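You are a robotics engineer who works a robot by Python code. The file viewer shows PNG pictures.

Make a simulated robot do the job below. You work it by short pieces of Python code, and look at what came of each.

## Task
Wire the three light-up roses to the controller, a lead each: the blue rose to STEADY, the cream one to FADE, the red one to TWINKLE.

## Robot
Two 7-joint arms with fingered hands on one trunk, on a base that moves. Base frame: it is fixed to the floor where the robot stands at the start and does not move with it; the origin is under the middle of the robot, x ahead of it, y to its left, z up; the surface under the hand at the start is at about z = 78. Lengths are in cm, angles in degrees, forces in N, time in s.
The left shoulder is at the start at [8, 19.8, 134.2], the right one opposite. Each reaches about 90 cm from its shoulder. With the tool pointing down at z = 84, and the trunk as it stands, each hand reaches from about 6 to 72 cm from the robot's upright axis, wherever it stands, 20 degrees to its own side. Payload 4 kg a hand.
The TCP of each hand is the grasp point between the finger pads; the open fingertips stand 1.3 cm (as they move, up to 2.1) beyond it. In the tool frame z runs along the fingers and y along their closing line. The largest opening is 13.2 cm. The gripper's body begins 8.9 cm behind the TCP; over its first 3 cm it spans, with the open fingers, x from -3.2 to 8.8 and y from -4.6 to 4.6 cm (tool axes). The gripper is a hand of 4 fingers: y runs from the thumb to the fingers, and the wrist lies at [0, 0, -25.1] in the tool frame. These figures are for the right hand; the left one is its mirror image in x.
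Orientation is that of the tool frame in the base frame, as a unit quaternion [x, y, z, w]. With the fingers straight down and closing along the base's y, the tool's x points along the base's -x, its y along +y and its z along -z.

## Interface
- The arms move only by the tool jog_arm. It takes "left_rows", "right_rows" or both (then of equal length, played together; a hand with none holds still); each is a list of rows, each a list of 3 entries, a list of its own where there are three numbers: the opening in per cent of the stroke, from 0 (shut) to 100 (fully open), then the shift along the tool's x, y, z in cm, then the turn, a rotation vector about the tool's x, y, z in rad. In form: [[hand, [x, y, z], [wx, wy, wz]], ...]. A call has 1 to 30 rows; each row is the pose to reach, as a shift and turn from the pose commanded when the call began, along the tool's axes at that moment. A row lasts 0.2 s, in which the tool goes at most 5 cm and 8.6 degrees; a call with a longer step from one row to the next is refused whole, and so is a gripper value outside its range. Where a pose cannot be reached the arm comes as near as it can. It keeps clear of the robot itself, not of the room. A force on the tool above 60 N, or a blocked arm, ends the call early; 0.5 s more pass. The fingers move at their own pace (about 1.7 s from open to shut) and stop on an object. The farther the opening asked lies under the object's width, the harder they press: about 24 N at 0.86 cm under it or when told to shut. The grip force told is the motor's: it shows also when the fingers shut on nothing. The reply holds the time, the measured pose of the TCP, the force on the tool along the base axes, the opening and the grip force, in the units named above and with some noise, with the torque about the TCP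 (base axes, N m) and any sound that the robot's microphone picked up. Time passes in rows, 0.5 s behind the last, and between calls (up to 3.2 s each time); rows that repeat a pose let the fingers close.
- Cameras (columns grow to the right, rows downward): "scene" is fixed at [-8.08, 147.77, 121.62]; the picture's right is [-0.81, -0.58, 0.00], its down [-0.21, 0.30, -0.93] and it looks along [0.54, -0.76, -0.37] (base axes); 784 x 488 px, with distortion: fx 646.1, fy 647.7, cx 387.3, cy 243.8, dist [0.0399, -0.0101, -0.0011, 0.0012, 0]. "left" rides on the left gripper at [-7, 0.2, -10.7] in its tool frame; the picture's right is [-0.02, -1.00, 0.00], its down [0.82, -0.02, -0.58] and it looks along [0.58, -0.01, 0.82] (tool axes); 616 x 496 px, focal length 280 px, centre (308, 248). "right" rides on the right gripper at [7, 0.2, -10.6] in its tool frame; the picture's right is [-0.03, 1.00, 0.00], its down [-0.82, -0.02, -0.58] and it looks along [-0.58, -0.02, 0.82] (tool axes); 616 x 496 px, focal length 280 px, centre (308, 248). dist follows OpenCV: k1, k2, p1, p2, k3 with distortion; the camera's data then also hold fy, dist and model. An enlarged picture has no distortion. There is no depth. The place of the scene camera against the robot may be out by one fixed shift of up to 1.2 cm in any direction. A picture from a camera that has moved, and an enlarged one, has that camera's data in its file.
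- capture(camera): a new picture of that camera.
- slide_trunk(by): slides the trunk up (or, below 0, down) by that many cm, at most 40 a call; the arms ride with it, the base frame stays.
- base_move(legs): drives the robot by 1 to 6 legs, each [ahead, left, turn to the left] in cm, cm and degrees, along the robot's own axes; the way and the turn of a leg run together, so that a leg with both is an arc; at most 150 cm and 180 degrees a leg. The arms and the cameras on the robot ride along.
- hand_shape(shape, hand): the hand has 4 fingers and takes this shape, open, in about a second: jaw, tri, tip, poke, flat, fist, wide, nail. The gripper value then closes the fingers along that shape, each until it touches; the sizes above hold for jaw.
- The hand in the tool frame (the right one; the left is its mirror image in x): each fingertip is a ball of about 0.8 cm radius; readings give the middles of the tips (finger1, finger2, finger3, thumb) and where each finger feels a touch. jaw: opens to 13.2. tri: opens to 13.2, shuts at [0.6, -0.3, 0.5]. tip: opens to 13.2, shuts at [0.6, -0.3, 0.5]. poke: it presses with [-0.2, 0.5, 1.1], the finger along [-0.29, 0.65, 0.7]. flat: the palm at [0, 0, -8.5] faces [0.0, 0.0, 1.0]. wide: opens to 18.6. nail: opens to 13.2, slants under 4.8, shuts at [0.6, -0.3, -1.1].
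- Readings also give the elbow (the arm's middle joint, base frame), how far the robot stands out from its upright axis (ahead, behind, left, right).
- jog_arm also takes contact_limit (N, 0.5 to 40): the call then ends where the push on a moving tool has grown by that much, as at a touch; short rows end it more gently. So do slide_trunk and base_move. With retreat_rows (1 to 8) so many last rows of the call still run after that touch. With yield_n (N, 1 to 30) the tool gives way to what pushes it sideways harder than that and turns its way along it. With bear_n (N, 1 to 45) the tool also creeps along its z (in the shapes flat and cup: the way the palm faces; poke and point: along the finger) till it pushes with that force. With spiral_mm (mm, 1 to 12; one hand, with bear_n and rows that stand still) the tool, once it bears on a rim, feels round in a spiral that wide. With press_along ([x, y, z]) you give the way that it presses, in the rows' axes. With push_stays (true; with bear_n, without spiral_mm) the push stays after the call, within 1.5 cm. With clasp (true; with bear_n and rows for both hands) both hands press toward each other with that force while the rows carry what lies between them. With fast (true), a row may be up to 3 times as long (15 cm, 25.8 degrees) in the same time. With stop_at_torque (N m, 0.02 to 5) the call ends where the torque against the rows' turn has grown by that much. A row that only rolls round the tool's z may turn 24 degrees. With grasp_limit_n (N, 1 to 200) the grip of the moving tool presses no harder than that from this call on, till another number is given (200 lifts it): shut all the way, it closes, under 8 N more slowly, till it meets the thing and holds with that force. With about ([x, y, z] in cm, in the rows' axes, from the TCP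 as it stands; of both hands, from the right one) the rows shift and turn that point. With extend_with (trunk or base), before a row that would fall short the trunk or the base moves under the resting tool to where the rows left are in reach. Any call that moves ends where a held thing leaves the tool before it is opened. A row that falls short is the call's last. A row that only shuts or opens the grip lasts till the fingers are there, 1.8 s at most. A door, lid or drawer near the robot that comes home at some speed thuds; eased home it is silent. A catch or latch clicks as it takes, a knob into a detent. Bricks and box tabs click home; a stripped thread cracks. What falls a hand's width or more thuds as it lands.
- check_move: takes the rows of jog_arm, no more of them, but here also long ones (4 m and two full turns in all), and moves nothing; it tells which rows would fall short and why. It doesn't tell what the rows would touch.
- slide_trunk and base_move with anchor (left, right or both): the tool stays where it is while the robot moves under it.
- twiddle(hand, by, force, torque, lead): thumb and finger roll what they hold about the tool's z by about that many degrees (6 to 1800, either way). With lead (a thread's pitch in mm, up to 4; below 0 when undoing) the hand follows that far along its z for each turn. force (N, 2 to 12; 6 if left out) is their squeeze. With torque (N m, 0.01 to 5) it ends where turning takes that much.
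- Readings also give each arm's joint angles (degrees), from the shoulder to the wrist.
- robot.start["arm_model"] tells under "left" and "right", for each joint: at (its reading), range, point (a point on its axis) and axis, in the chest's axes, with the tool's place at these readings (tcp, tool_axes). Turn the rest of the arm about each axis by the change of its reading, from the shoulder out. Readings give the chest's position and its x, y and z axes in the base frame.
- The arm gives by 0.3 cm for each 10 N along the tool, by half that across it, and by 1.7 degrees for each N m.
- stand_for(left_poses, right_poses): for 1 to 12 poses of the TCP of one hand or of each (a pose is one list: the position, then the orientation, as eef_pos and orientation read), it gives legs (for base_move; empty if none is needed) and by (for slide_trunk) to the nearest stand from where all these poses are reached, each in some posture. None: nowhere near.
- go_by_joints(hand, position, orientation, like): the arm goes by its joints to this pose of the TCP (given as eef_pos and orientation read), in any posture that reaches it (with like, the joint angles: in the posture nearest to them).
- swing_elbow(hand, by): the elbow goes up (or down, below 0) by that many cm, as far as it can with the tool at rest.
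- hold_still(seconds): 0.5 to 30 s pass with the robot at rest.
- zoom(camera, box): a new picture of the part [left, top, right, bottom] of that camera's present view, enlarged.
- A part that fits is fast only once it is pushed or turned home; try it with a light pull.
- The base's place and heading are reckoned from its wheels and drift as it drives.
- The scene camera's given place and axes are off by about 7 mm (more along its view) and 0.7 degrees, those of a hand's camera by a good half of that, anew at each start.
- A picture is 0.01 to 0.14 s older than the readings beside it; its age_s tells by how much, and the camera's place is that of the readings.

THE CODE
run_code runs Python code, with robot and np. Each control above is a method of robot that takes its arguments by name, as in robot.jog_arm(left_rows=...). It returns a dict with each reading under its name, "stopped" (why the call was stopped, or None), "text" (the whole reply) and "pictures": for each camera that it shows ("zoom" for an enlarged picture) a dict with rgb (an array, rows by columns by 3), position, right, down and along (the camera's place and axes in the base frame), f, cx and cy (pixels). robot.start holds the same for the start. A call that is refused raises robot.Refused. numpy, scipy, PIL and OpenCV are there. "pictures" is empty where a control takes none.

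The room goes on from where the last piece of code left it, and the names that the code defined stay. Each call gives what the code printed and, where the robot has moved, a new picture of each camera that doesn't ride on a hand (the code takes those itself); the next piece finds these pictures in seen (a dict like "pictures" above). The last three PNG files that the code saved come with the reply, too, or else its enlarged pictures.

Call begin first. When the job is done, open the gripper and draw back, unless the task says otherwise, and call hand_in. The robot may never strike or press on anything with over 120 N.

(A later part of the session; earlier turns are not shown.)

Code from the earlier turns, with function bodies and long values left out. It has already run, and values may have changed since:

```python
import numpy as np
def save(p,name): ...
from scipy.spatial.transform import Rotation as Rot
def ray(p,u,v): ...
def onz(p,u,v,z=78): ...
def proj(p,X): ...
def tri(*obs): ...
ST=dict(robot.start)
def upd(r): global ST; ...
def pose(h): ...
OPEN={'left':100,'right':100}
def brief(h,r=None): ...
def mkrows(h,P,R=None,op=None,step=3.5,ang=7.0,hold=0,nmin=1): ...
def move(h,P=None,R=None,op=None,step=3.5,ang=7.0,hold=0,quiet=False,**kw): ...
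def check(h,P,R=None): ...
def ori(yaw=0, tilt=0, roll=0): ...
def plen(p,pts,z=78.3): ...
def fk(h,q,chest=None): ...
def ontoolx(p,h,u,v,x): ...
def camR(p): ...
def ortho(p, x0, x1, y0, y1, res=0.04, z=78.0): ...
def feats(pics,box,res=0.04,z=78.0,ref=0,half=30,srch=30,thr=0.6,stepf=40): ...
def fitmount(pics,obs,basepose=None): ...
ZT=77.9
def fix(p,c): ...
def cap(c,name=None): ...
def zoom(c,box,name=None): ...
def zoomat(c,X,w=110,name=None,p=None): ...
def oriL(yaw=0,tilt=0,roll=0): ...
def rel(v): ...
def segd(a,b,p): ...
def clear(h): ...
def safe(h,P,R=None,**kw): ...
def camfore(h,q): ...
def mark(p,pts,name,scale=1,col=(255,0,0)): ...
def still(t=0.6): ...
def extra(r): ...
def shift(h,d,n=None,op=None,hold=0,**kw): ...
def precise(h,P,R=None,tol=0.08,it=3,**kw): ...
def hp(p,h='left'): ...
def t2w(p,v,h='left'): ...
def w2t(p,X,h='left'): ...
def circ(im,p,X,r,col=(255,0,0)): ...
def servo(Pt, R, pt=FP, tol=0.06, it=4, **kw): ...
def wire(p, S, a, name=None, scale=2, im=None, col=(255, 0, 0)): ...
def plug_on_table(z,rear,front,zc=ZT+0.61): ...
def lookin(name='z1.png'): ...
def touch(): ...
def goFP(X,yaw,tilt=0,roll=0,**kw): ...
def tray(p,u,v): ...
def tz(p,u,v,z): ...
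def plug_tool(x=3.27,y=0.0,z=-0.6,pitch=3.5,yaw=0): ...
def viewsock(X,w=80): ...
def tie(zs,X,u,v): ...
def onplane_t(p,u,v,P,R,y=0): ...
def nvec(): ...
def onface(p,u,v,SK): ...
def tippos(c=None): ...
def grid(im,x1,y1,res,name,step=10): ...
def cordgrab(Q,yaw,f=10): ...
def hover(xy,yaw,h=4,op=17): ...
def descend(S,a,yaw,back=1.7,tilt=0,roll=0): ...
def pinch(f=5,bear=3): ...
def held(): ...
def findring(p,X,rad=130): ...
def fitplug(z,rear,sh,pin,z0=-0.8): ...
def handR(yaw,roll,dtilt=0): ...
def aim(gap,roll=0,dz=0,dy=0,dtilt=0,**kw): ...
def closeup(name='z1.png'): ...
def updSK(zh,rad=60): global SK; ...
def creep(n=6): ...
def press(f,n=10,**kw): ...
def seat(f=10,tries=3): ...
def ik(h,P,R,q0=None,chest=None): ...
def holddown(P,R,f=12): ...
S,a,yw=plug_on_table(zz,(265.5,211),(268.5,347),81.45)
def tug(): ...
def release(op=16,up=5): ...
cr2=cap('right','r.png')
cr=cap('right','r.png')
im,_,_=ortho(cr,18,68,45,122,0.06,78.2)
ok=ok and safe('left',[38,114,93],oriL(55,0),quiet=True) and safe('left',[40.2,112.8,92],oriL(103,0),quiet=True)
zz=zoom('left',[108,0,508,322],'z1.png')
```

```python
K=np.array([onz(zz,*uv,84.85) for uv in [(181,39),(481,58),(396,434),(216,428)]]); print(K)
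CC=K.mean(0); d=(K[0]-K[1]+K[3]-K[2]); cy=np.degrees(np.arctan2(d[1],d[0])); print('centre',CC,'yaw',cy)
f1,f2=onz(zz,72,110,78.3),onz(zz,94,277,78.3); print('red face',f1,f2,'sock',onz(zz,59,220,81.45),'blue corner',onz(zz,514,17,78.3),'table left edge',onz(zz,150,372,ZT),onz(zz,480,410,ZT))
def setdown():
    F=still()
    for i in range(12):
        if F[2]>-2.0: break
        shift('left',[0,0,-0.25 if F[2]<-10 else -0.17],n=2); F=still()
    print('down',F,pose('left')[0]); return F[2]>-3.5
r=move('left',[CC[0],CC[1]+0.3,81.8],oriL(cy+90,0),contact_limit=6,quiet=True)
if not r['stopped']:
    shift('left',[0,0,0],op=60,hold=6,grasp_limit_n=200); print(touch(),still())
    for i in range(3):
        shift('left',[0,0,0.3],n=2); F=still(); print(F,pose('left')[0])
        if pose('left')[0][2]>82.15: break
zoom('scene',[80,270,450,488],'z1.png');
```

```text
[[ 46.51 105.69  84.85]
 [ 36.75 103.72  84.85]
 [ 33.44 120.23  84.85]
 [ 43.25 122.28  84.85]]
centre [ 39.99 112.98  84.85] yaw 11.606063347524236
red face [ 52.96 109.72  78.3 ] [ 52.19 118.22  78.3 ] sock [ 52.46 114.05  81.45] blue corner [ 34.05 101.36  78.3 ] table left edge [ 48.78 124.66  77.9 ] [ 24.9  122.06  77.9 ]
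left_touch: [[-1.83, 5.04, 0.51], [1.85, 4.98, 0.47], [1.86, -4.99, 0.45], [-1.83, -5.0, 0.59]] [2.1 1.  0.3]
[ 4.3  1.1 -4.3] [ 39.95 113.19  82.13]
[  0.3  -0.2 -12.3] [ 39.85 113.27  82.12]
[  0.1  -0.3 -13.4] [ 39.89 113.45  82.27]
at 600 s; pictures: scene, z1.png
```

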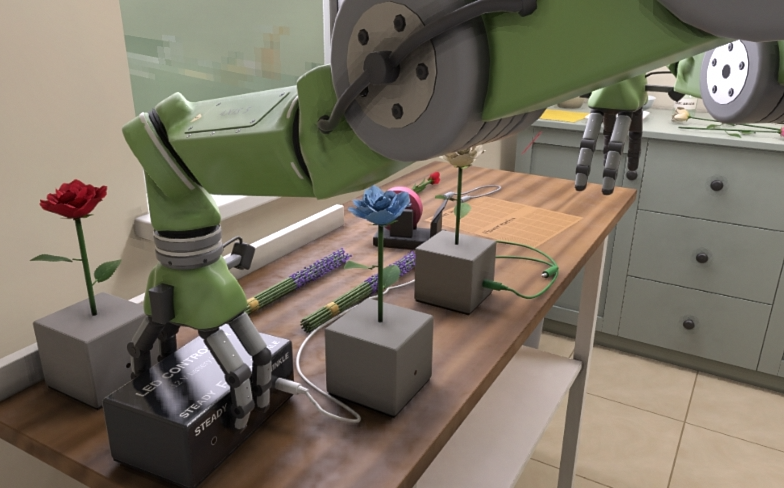

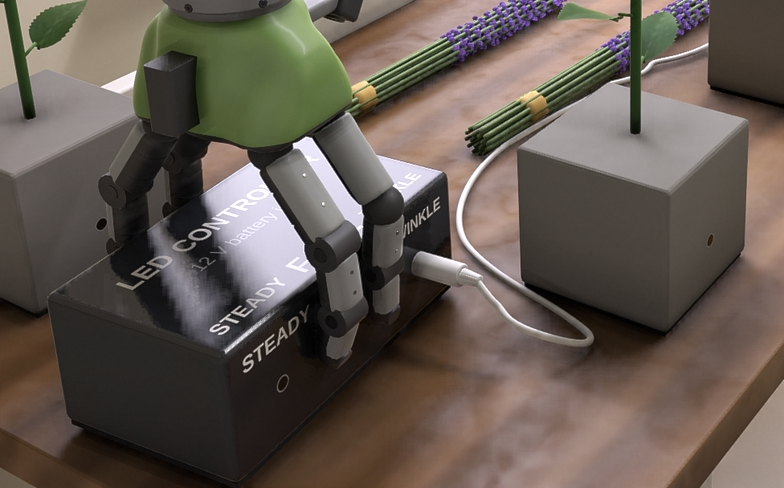

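```python
shift('left',[0,0,0.3],n=2)
p,R=pose('left')
r=move('left',p+[-1.2,0.0,0],Rot.from_euler('z',-5.3,degrees=True)*R,step=0.3,ang=1.0,contact_limit=6,quiet=True)
if setdown():
    shift('left',[0,0,0],op=96,hold=4)
    p,R=pose('left'); move('left',[p[0],p[1],92.5],quiet=True)
still(); zz=zoom('left',[108,0,508,322],'z1.png')
```

```text
down [-3.1  0.4  3.1] [ 38.85 113.21  81.96]
left p [ 38.95 113.2   91.67] z [ 0.01  0.   -1.  ] x [-0.11  0.99  0.  ] F [0.0, 0.0, 1.0] w 12.81 g 0.2 stop None
   err 0.94 cm 0.3 deg [-12.0, -4.9, 67.5, 29.8, 36.6, -112.2, 49.4]
at 619 s; pictures: scene, z1.png
```

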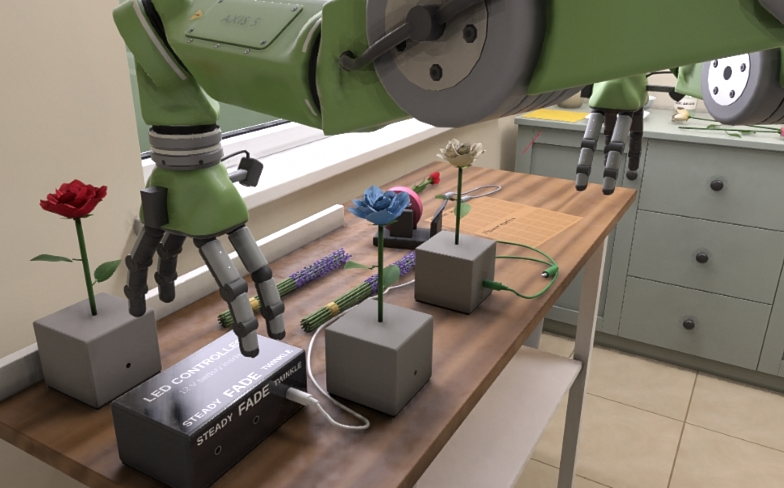

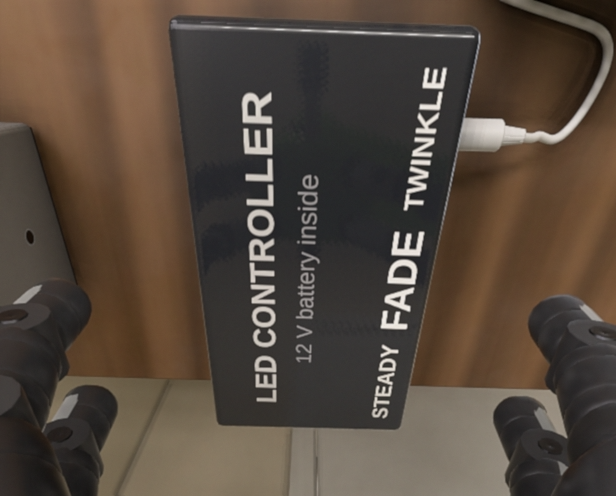

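```python
FP=np.array([0,0,0.5])
ok=goFP([40,114,91],40,5,op=12) and goFP([41,114,91],-30,5) and goFP([43,113,93],-82,0) and goFP([43,112,107.5],-82,0)
clear('left'); print(ok,ST['left_joint angles'],ST['stands out'])
if ok:
    r=upd(robot.base_move(legs=[[0,-58,0]])); print(r['stopped'],ST['robot x, y, heading']); brief('left')
    ok=goFP([45,60,96],-80,0); clear('left'); still()
    c=cap('left','l.png'); z=zoomat('left',[45.5,60,78],200,'z1.png',c)
```

```text
left clear(arm,hand) {'cream': (43.8, 38.7), 'blue': (25.1, 18.9), 'red': (27.5, 15.8)} elbow [ 13.44 115.37 125.02]
True [-12.7, 11.7, 70.7, 30.0, 59.5, -147.1, -105.5] [62.9, 27.5, 27.8, 55.7]
None [-7.11, 39.59, 6.1]
left p [ 48.61  54.23 108.02] z [-0. -0. -1.] x [ 0.15 -0.99  0.  ] F [-0.1, 0.1, 1.5] w 1.51 g 0.0 stop None
left clear(arm,hand) {'cream': (13.8, 7.9), 'blue': (32.5, 32.4), 'red': (51.1, 49.4)} elbow [ 14.51  59.65 117.53]
at 635 s; pictures: scene, l.png, z1.png
```

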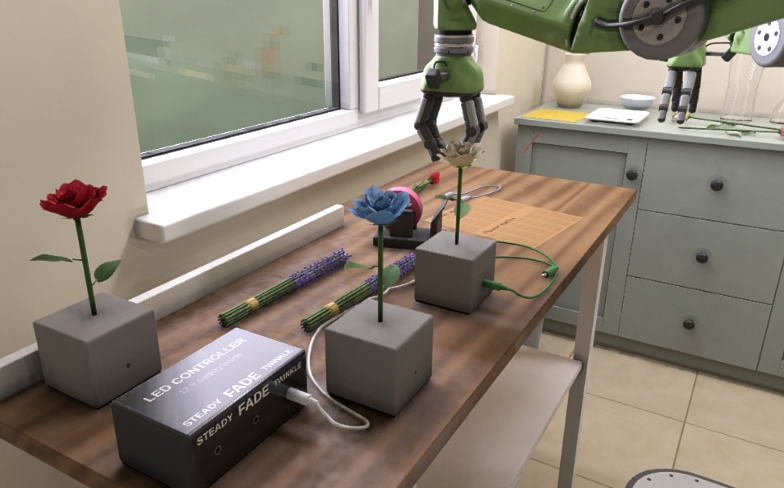

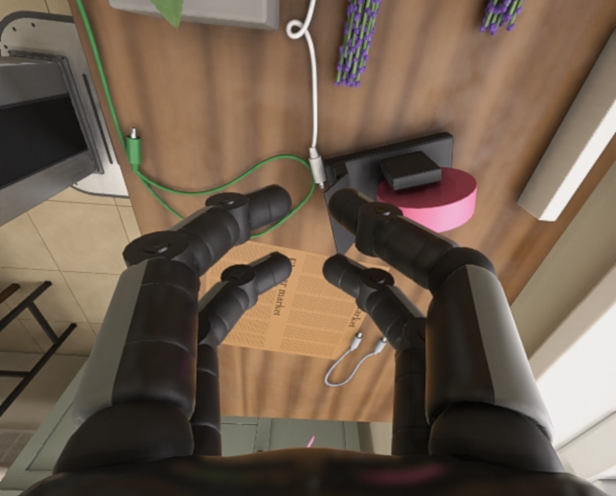

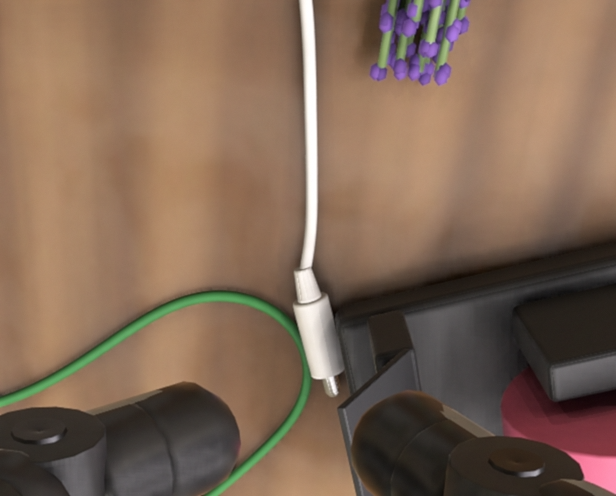

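```python
for n,uv,zz_ in [('cord a',(311,220),78.1),('cord b',(308,60),78.1),('tail',(303,270),78.5),('lav tip',(378,80),79),('lav tip2',(442,84),79),('disp corner',(338,310),78.0),('disp edge',(616,243),78.0),('blade top corner',(414,347),85),('blade top2',(339,408),85),('green',(222,296),78.1),('cream corner',None,0)]:
    if uv: print(n,onz(z,*uv,zz_))
print('cream corner',onz(c,278,28,78.3),onz(c,268,22,86.6))
```

```text
cord a [45.42 60.91 78.1 ]
cord b [44.43 65.23 78.1 ]
tail [45.45 59.42 78.5 ]
lav tip [46.47 65.19 79.  ]
lav tip2 [48.31 65.45 79.  ]
disp corner [46.93 58.2  78.  ]
disp edge [55.39 62.09 78.  ]
blade top corner [48.35 59.78 85.  ]
blade top2 [46.77 57.68 85.  ]
green [42.95 57.95 78.1 ]
cream corner [40.79 68.24 78.3 ] [40.97 68.15 86.6 ]
at 635 s; pictures: none, as the robot has not moved
```

```python
Q=np.array([45.1,62.15,78.1])
ok=goFP([Q[0],Q[1],86.5],-77,op=9); clear('left')
servo([Q[0],Q[1],81.5],oriL(-77,0),pt=FP,tol=0.12,it=2,contact_limit=3); clear('left')
still(); zoom('left',[200,110,416,324],'z0.png')
cordgrab(Q,-77)
shift('left',[-1.0,0.8,3],n=5); still(); zoom('left',[200,150,416,324],'z1.png')
shift('left',[0,0.5,6],n=6); still(); zoom('scene',[360,150,560,290],'z2.png');
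```

```text
left clear(arm,hand) {'cream': (6.1, 5.0), 'blue': (27.8, 29.5), 'red': (45.6, 46.3)} elbow [ 14.49  60.67 114.53]
servo err [-0.03 -0.09 -0.11] ang 0.2 F [0.2, -0.7, -0.1]
left clear(arm,hand) {'cream': (3.3, 5.2), 'blue': (27.0, 29.7), 'red': (45.0, 46.5)} elbow [ 15.11  60.59 113.68]
servo err [ 0.03 -0.01  0.06] ang 0.2 F [-0.4, -0.1, 0.1]
no touch 10.8
at 650 s; pictures: scene, z0.png, z1.png, z2.png
```

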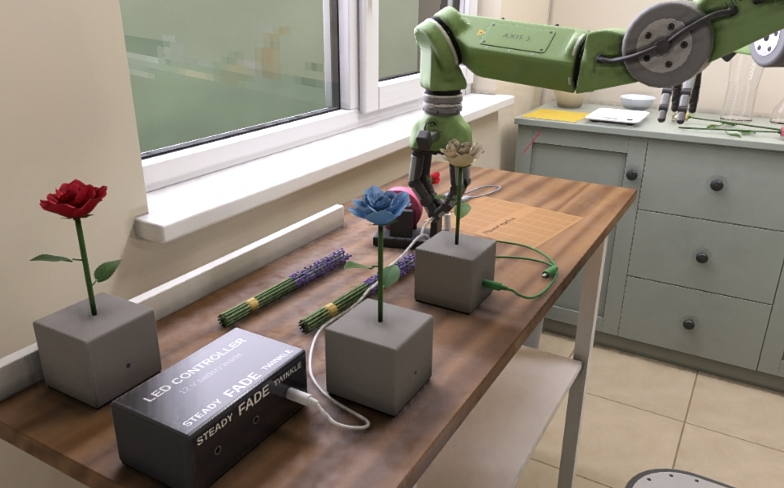

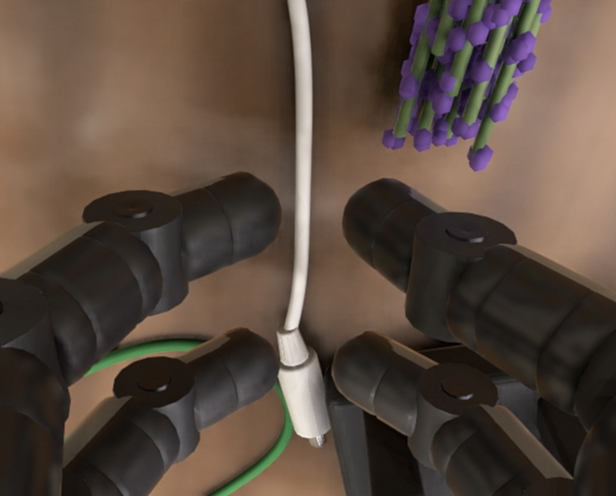

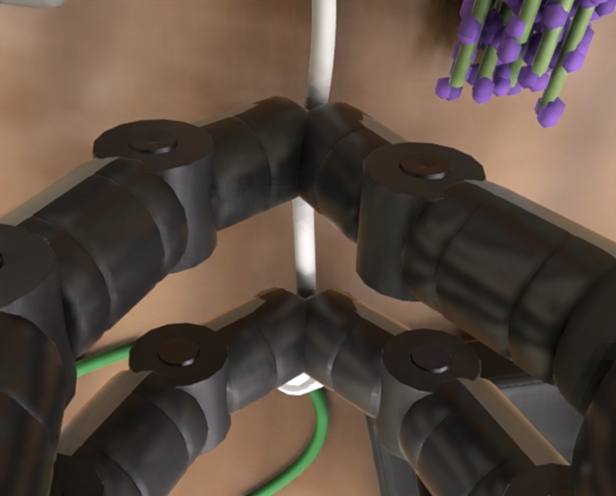

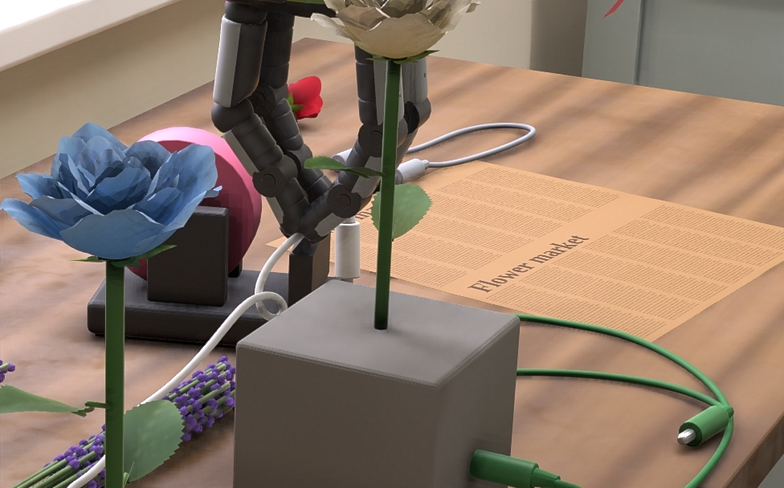

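```python
ok=goFP([46.5,66,95],-80) and goFP([46.5,73,107.5],-82); clear('left')
if ok:
    r=upd(robot.base_move(legs=[[0,36,0]])); print(r['stopped'],ST['robot x, y, heading']); brief('left')
    zoom('scene',[100,60,500,420],'z1.png')
    r=upd(robot.base_move(legs=[[-2,16,0]],anchor='left')); print(r['stopped'],ST['robot x, y, heading']); brief('left')
    ok=goFP([42,114,96],-80,0); clear('left')
    for yw,tl in [(-40,8),(5,12)]: print(check('left',[42,114,96.5],oriL(yw,tl)).split('\n')[0])
zoom('scene',[100,130,500,470],'z2.png');
```

```text
left clear(arm,hand) {'cream': (19.8, 13.2), 'blue': (30.6, 25.6), 'red': (45.2, 39.1)} elbow [ 18.07  65.05 124.54]
None [-10.85, 75.99, 5.6]
left p [ 43.22 108.66 107.92] z [-0.    0.01 -1.  ] x [ 0.13 -0.99 -0.01] F [-0.1, 0.2, -0.3] w 0.0 g 10.6 stop None
None [-13.7, 91.92, 5.7]
left p [ 43.27 109.04 107.93] z [-0.  0. -1.] x [ 0.13 -0.99 -0.  ] F [0.9, -0.4, -0.2] w 0.0 g 10.0 stop None
left clear(arm,hand) {'cream': (39.6, 37.7), 'blue': (18.2, 14.4), 'red': (17.8, 9.7)} elbow [ 11.23 112.95 119.34]
every row is in reach
every row is in reach
at 666 s; pictures: scene, z1.png, z2.png
```

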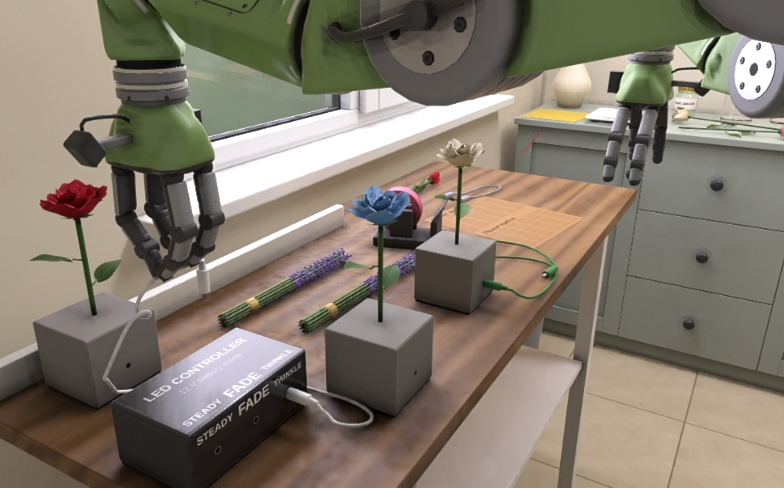

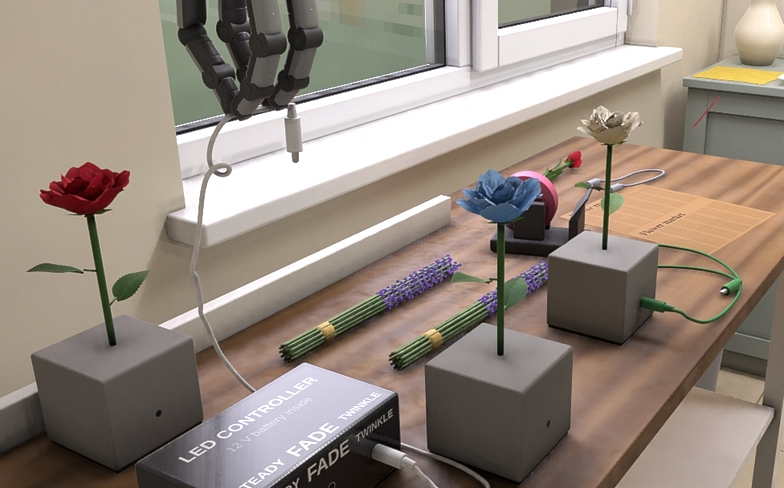

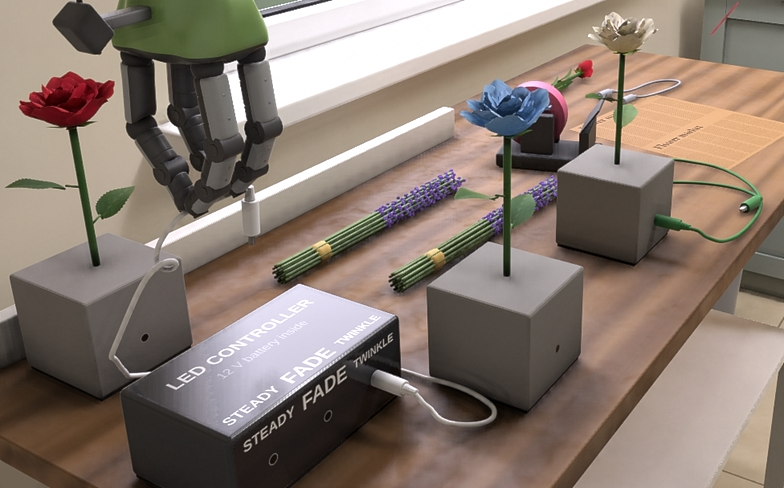

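```python
ok=goFP([45,108,96],-40,8) and goFP([48,101,96],5,12) and goFP([48,96,96],50,6) and goFP([47,93,95],95,0); clear('left'); print(ok)
zoom('scene',[100,130,500,470],'z1.png')
ok=ok and goFP([45,100,93],97,0) and goFP([40.5,113,93],97,0); still(1); clear('left')
zoom('scene',[100,130,500,470],'z2.png'); cap('left','l.png');
```

```text
left clear(arm,hand) {'cream': (23.5, 18.7), 'blue': (13.6, 9.4), 'red': (22.5, 17.3)} elbow [ 18.1  102.83 124.9 ]
True
left clear(arm,hand) {'cream': (37.8, 36.2), 'blue': (16.2, 12.2), 'red': (16.7, 10.6)} elbow [  9.56 112.38 119.48]
at 684 s; pictures: scene, z1.png, z2.png, l.png
```

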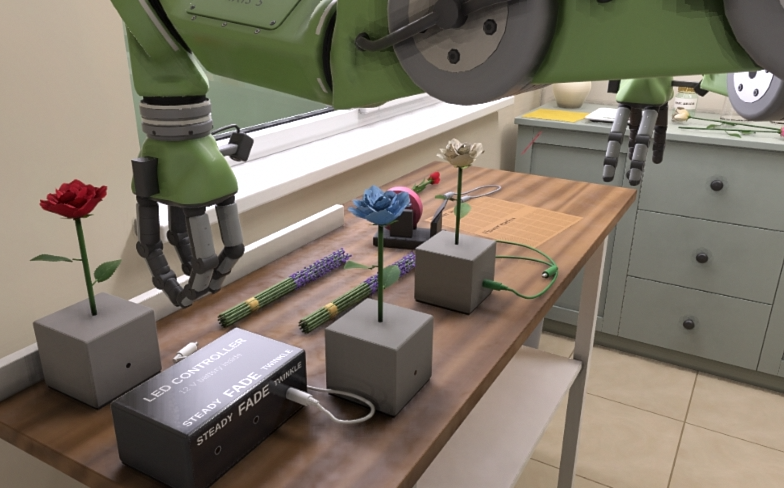

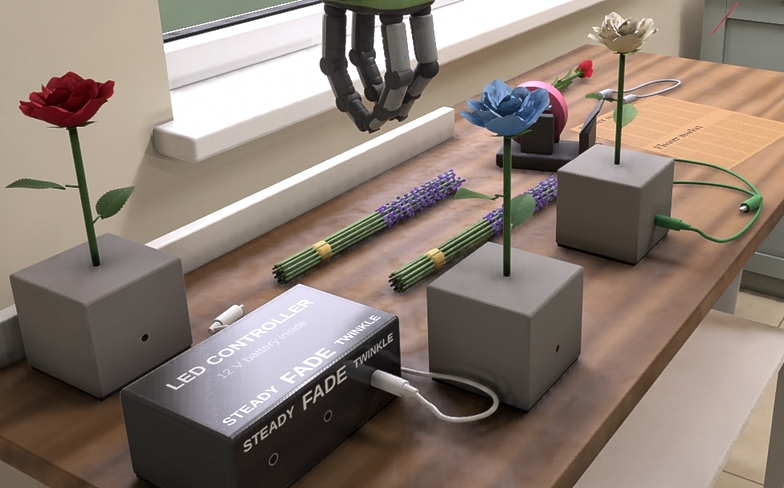

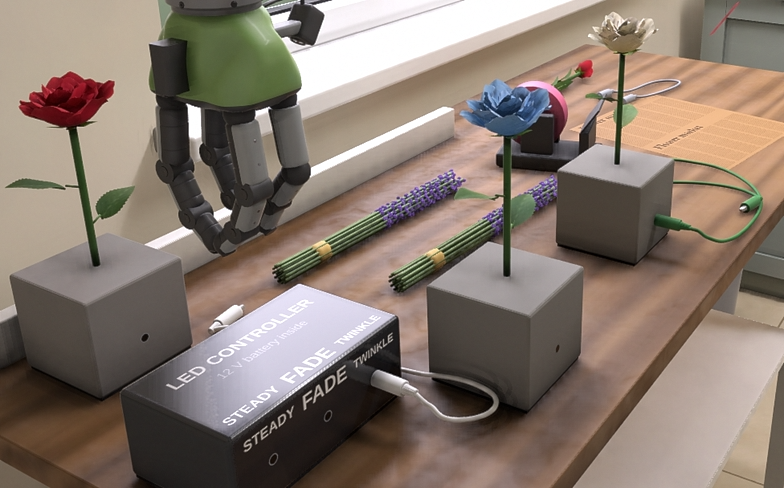

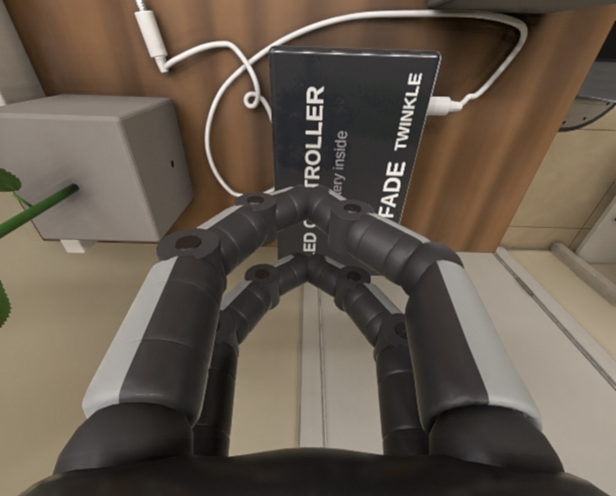

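```python
c=cap('left'); print('plug',onz(c,158,52,78.5),onz(c,145,12,78.5))
upd(robot.hand_shape(shape='nail',hand='left')); OPEN['left']=100; FP=np.array([1.8,0,-1.1])
ok=goFP([40,113,92],30,5,op=17) and goFP([41,110,92],-40,5) and goFP([42,108,93],-75,0)
r=upd(robot.base_move(legs=[[4.5,0,0]])); print(r['stopped'],ST['robot x, y, heading'])
r=upd(robot.slide_trunk(by=-4)); print(ST['chest position']); brief('left')
ok=goFP([51,103,90],-75,0); clear('left'); still()
c=cap('left','l.png'); z=zoomat('left',[52.5,105,78.5],200,'z1.png',c)
```

```text
plug [ 52.91 107.53  78.5 ] [ 53.44 105.24  78.5 ]
None [-9.65, 92.27, 5.3]
[-9.5, 92.26, 134.83]
left p [ 46.09 110.23  88.03] z [-0.  0. -1.] x [ 0.26 -0.97 -0.  ] F [-0.2, -0.1, -0.1] w 2.19 g 0.0 stop None
left clear(arm,hand) {'cream': (30.1, 30.6), 'blue': (9.5, 13.9), 'red': (9.4, 4.9)} elbow [ 20.14 109.1  115.22]
at 699 s; pictures: scene, l.png, z1.png
```

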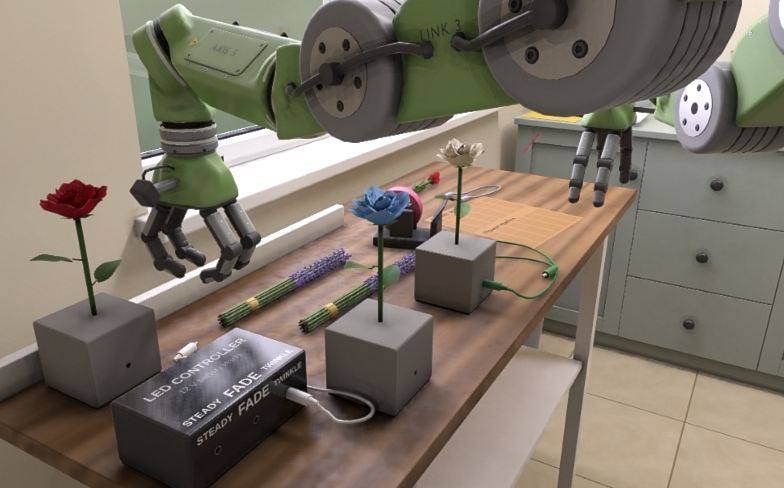

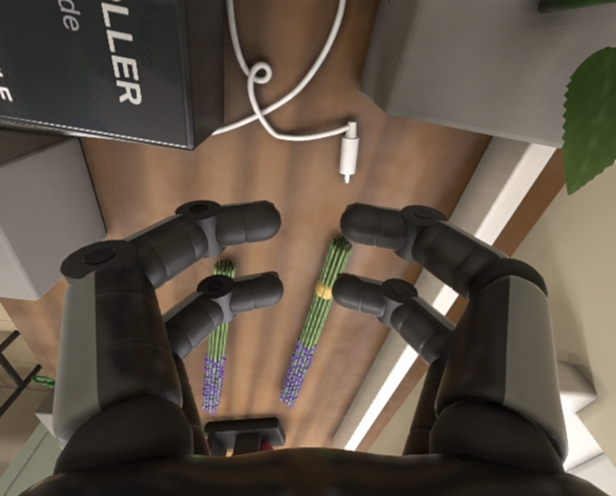

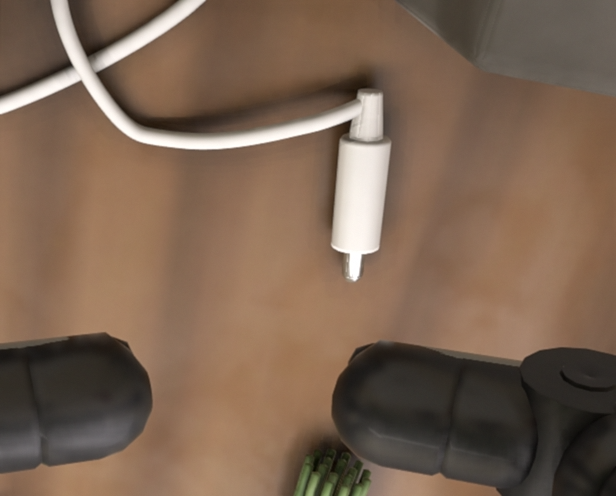

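```python
S,a,yaw=plug_on_table(z,(365.5,141),(355.5,246))
p1,p2=onz(z,474,66,78.3),onz(z,616,92,78.3); print('red side',p1,p2,'lav end',onz(z,335,450,79),'leaf tip',onz(c,570,194,94),'cord',onz(z,140,135,78.1),onz(z,260,136,78.2))
for back in (1.7,1.5,1.35):
    G=S-back*a; R=oriL(yaw,0); P=G+[0,0,0.25]-R.apply(FP)
    e=(p2-p1)/np.linalg.norm(p2-p1); nrm=np.array([e[1],-e[0],0])
    print(back,[round(float((P+R.apply([-2.8,y,0])-p1)@nrm),2) for y in (-6.9,-4.8,-2,0)],P)
```

```text
shoulder [ 53.69 105.35  78.51] len 2.58 yaw -74.5
red side [ 54.83 110.1   78.3 ] [ 58.26 110.52  78.3 ] lav end [55.15 99.66 79.  ] leaf tip [ 55.18 111.14  94.  ] cord [ 47.75 106.42  78.1 ] [ 50.55 107.23  78.2 ]
1.7 [-2.68, -2.36, -1.95, -1.65] [ 52.75 108.72  77.66]
1.5 [-2.48, -2.17, -1.75, -1.45] [ 52.81 108.53  77.66]
1.35 [-2.33, -2.02, -1.6, -1.3] [ 52.85 108.38  77.66]
at 699 s; pictures: none, as the robot has not moved
```

```python
qa,qb=onz(z,200,143,78.1),onz(z,335,117,78.3); print(qa,qb,np.degrees(np.arctan2(*(qb-qa)[[1,0]])))
ok=goFP([47,104,90],-40,0)
upd(robot.hand_shape(shape='jaw',hand='left')); OPEN['left']=100; FP=np.array([0,0,0.5])
ok=ok and goFP([48,105,89],15,3,op=10) and goFP([49.8,106.9,85],20,0); clear('left'); still()
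c=cap('left','l.png'); z=zoomat('left',[49.8,107,78.1],200,None,c)
mark(z,[t2w(z,[x,y,0.5])*[1,1,0]+[0,0,78.1] for x in (1.8,-1.8) for y in (-1.4,0,1.4)],'z1.png');
```

```text
[ 49.2  106.64  78.1 ] [ 52.13 108.16  78.3 ] 27.411546734749642
left clear(arm,hand) {'cream': (31.0, 32.4), 'blue': (9.4, 14.4), 'red': (6.1, 3.6)} elbow [ 19.78 110.09 115.53]
at 706 s; pictures: scene, l.png, z1.png
```

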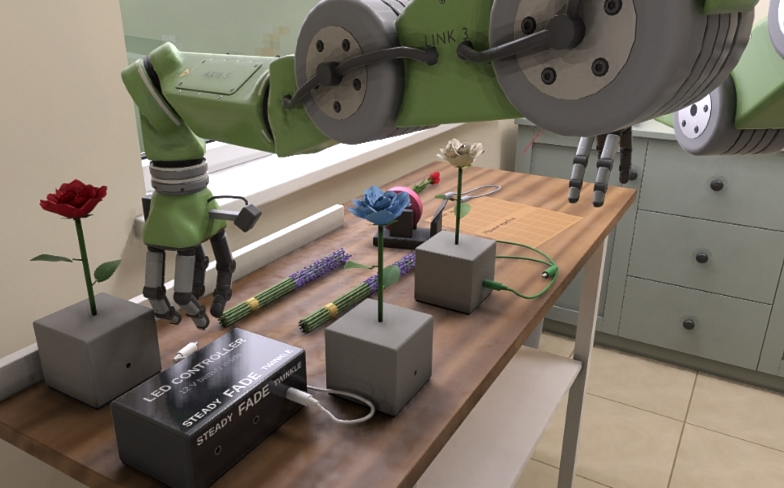

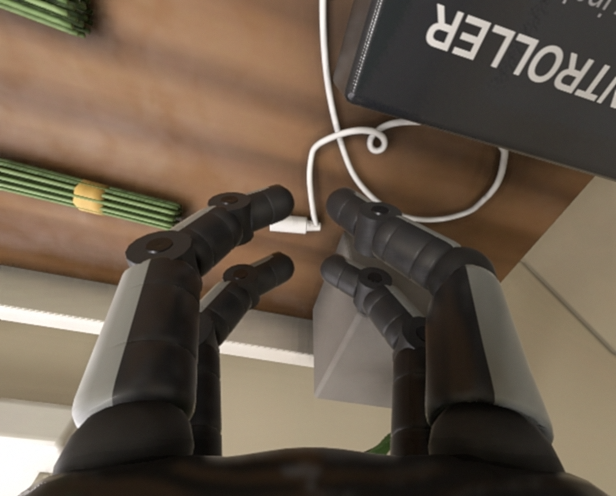

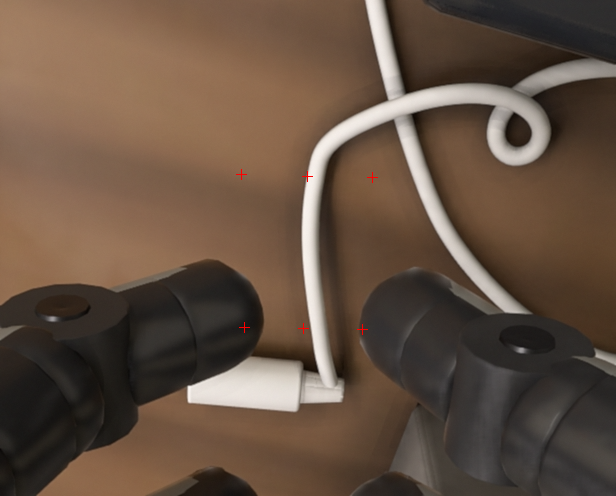

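```python
Q=t2w(z,[-0.35,-0.08,0.5])
servo([Q[0],Q[1],81],oriL(20,0),pt=FP,tol=0.15,it=2,contact_limit=3)
cordgrab(Q,20,14)
shift('left',[-0.3,-1,6.5],n=8,contact_limit=4); still(); zoom('scene',[100,250,320,420],'z0.png'); zoom('left',[200,150,416,324],'z1.png')
ok=goFP([51.5,101.5,85.5],8,step=1.0); still(1); clear('left'); zoom('scene',[100,250,320,420],'z2.png');
```

```text
servo err [-0.11  0.01 -0.24] ang 0.1 F [0.6, 0.5, 0.2]
servo err [-0.13  0.06 -0.08] ang 0.1 F [-0.5, 0.0, 0.2]
left_touch: [-, [2.02, 0.71, 1.6], [1.95, -0.58, 1.58], -] 13.8
left clear(arm,hand) {'cream': (27.1, 28.0), 'blue': (8.3, 14.0), 'red': (9.1, 7.2)} elbow [ 22.19 107.23 117.34]
at 722 s; pictures: scene, z0.png, z1.png, z2.png
```

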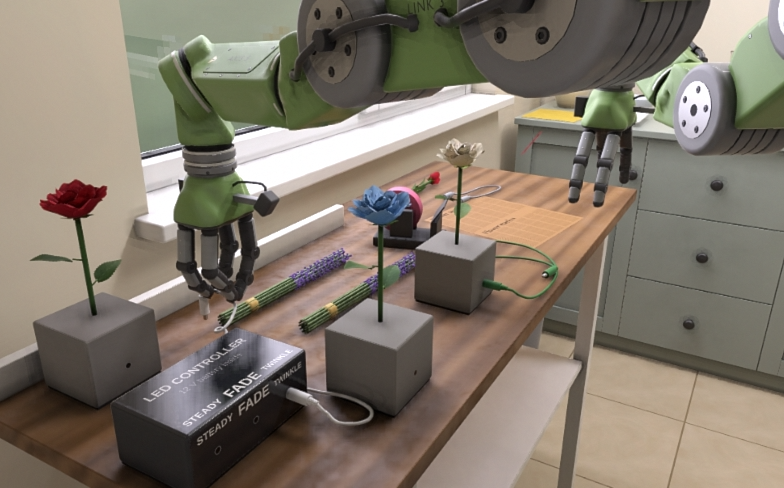

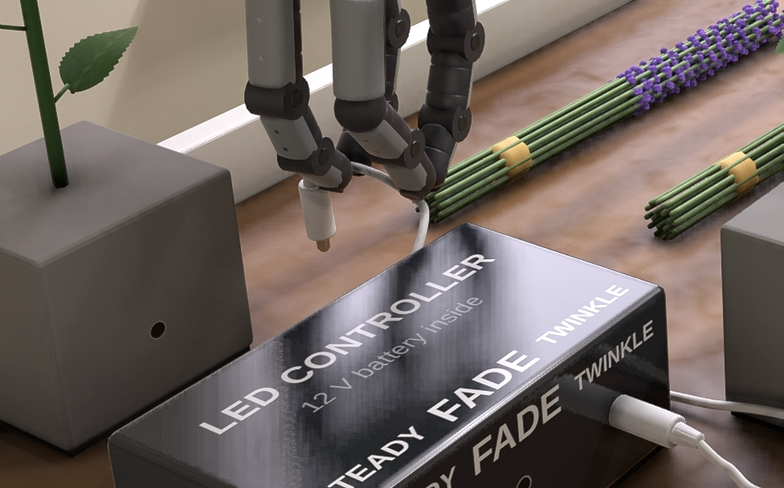

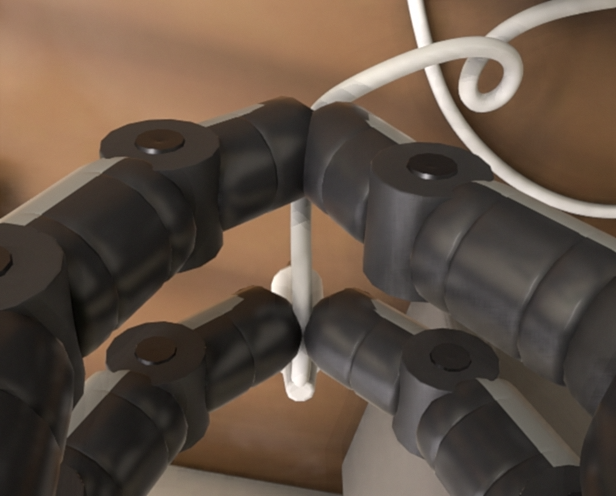

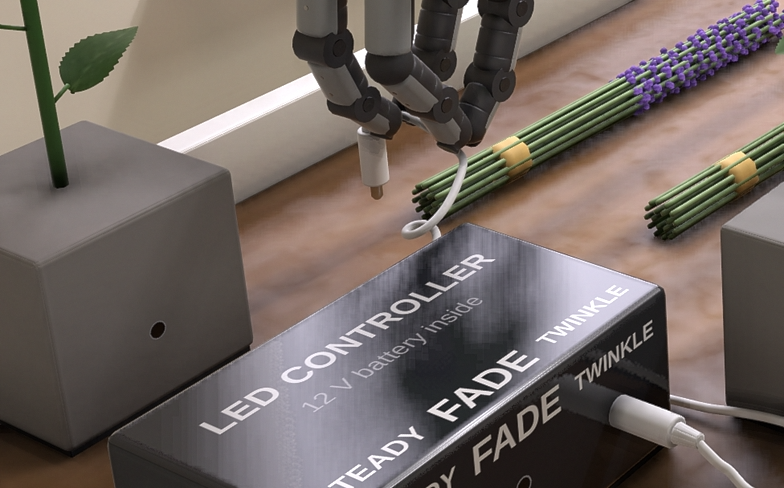

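```python
ok=goFP([52.2,102.0,82.9],2,step=0.8,contact_limit=3)
for th in (25,45,62):
    t=np.radians(th); ok=ok and goFP([52.2-4.4*np.sin(t),101.9,82.6-4.4*(1-np.cos(t))],2,step=0.6,contact_limit=3)
print(ok); still(); zoom('left',[200,150,416,344],'z0.png')
if ok:
    shift('left',[0,0,0],op=16,hold=3,grasp_limit_n=200); shift('left',[0.5,0,8],n=5,contact_limit=4)
    goFP([49.5,102,89],3)
    upd(robot.hand_shape(shape='nail',hand='left')); OPEN['left']=100; FP=np.array([1.8,0,-1.1])
    shift('left',[0,0,0],op=17,hold=3); still()
    c=cap('left','l.png'); z=zoomat('left',[52,102,78.5],130,'z1.png',c)
```

```text
True
at 741 s; pictures: scene, z0.png, l.png, z1.png
```

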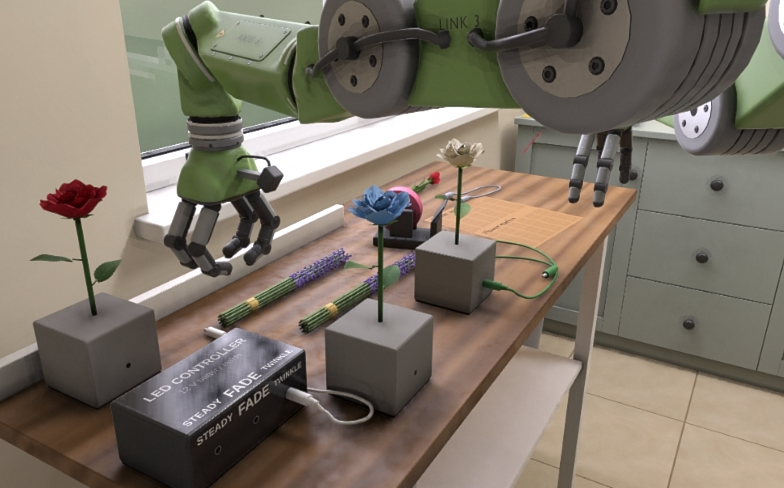

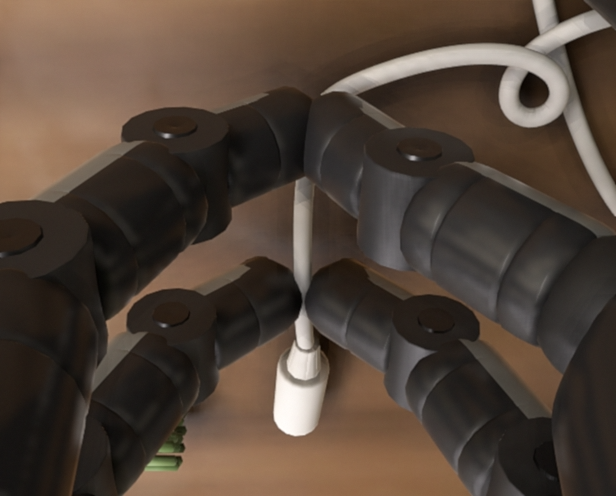

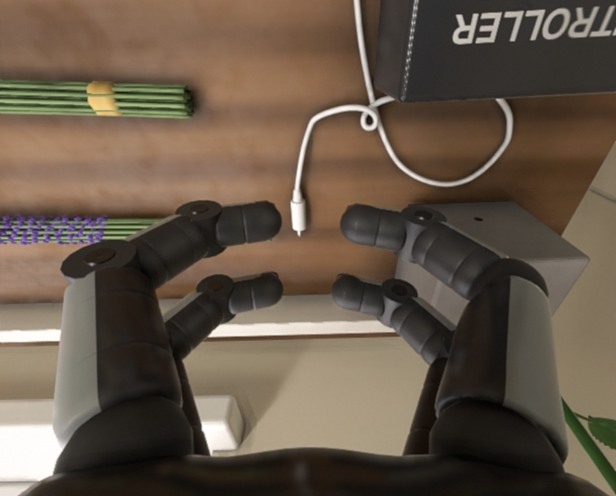

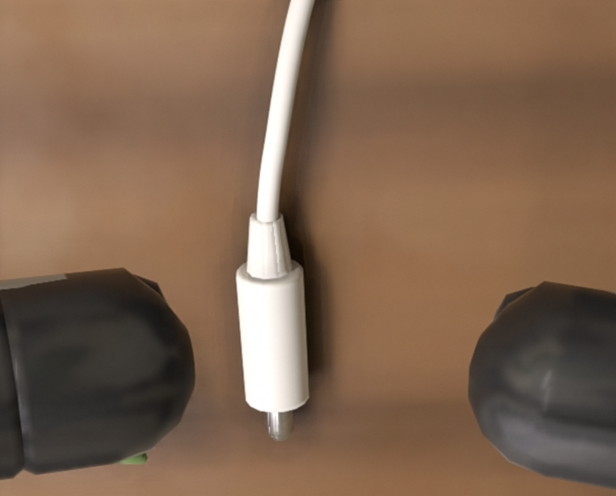

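```python
S,a,yaw=plug_on_table(z,(270,274),(277,399))
print('ctrl corner',onz(c,400,102,84.85),'lav2 end',onz(z,147,458,79))
goFP([S[0]-1.6,S[1],84],yaw); clear('left')
descend(S,a,yaw,back=1.6); clear('left')
z0=lookin('z0.png')
pinch(5)
shift('left',[0,0,3],n=5); shift('left',[0,0,0],op=0,hold=3,grasp_limit_n=10); print(held())
z=lookin('z1.png')
```

```text
shoulder [ 55.21 101.64  78.51] len 2.63 yaw 5.5
ctrl corner [ 43.75 106.23  84.85] lav2 end [56.36 99.19 79.  ]
left clear(arm,hand) {'cream': (26.3, 28.1), 'blue': (7.1, 14.2), 'red': (7.3, 7.1)} elbow [ 23.16 107.04 117.09]
servo err [-0.02 -0.14  0.04] ang 0.3 F [-0.4, -0.1, 0.9]
servo err [-0.04  0.1  -0.12] ang 0.3 F [0.7, 0.2, -0.2]
left_touch: [[-1.87, 1.64, -0.37], -, -, [-1.83, -1.94, -0.36]]
at [ 53.56 101.51  78.78] want [ 53.61 101.49  78.51] tool z [-0.  0. -1.]
left clear(arm,hand) {'cream': (25.2, 27.8), 'blue': (5.6, 13.9), 'red': (5.7, 7.4)} elbow [ 25.4  106.47 117.63]
None left_touch: [[-1.84, 0.73, -0.25], [1.94, 0.58, -1.16], [1.84, -0.66, -1.05], [-1.78, -0.78, -0.26]] 5.0 [[-1.78, 0.67, -1.14], [1.79, 1.19, -1.19], [1.81, -1.19, -1.13], [-1.77, -0.83, -1.14]]
left_touch: [-, [1.89, 0.63, -1.12], [1.82, -0.6, -1.1], -] 9.8 [[1.78, 1.09, -1.21], [1.76, -1.12, -1.14]]
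True
at 754 s; pictures: scene, z0.png, z1.png
```

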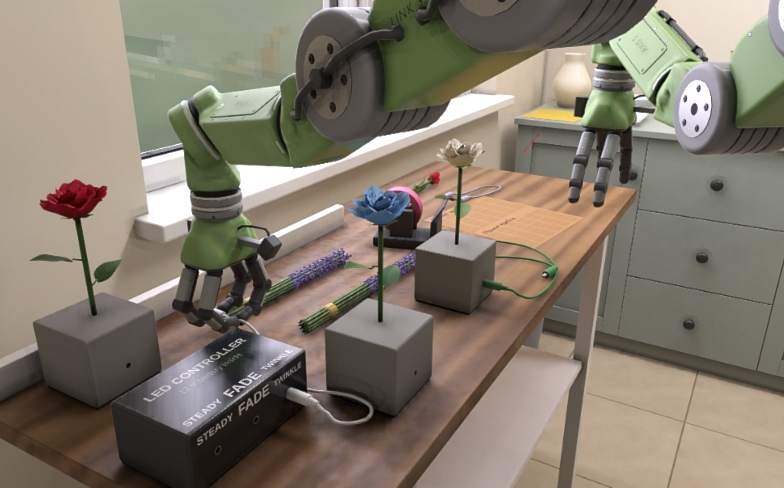

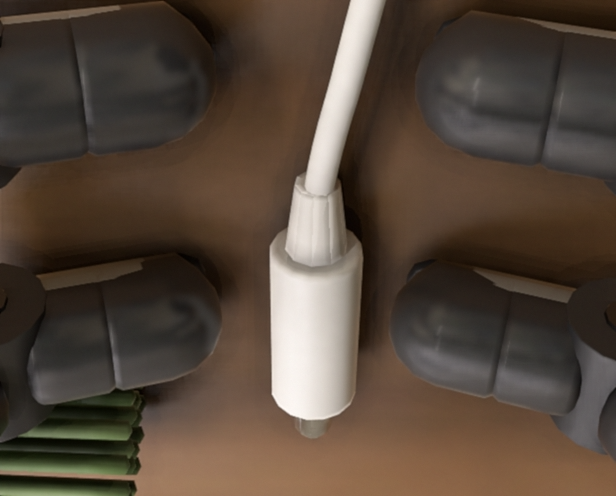

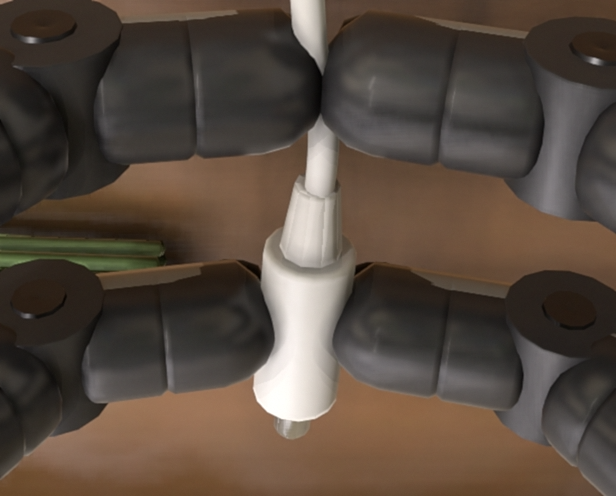

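```python
RS0=onz(c,478.5,218,81.45); print('red sock',RS0,'face',onz(c,452,203,78.3),onz(c,512,201,78.3),'ctrl back',onz(c,400,102,84.85),onz(c,616,91,84.85))
shift('left',[0,0,0],op=0,hold=2,grasp_limit_n=12)
ok=goFP([50,103,88],8) and goFP([47.5,113.5,88.5],8,2,-18); clear('left'); print(held())
c2=cap('left','l.png'); zin=zoom('left',[268,255,348,335],'z1.png'); mark(c2,[RS0],'l.png')
zoom('scene',[20,120,320,420],'z2.png');
```

```text
red sock [ 51.61 115.29  81.45] face [ 51.93 114.68  78.3 ] [ 51.4  119.77  78.3 ] ctrl back [ 43.75 106.23  84.85] [ 42.59 116.55  84.85]
left clear(arm,hand) {'cream': (40.6, 39.7), 'blue': (15.3, 17.2), 'red': (10.1, 6.1)} elbow [ 13.57 115.4  109.54]
left_touch: [-, [1.92, 0.54, -1.02], [1.74, -0.67, -1.11], -] 12.3 [[1.78, 1.09, -1.21], [1.76, -1.12, -1.14]]
True
at 759 s; pictures: scene, z1.png, l.png, z2.png
```

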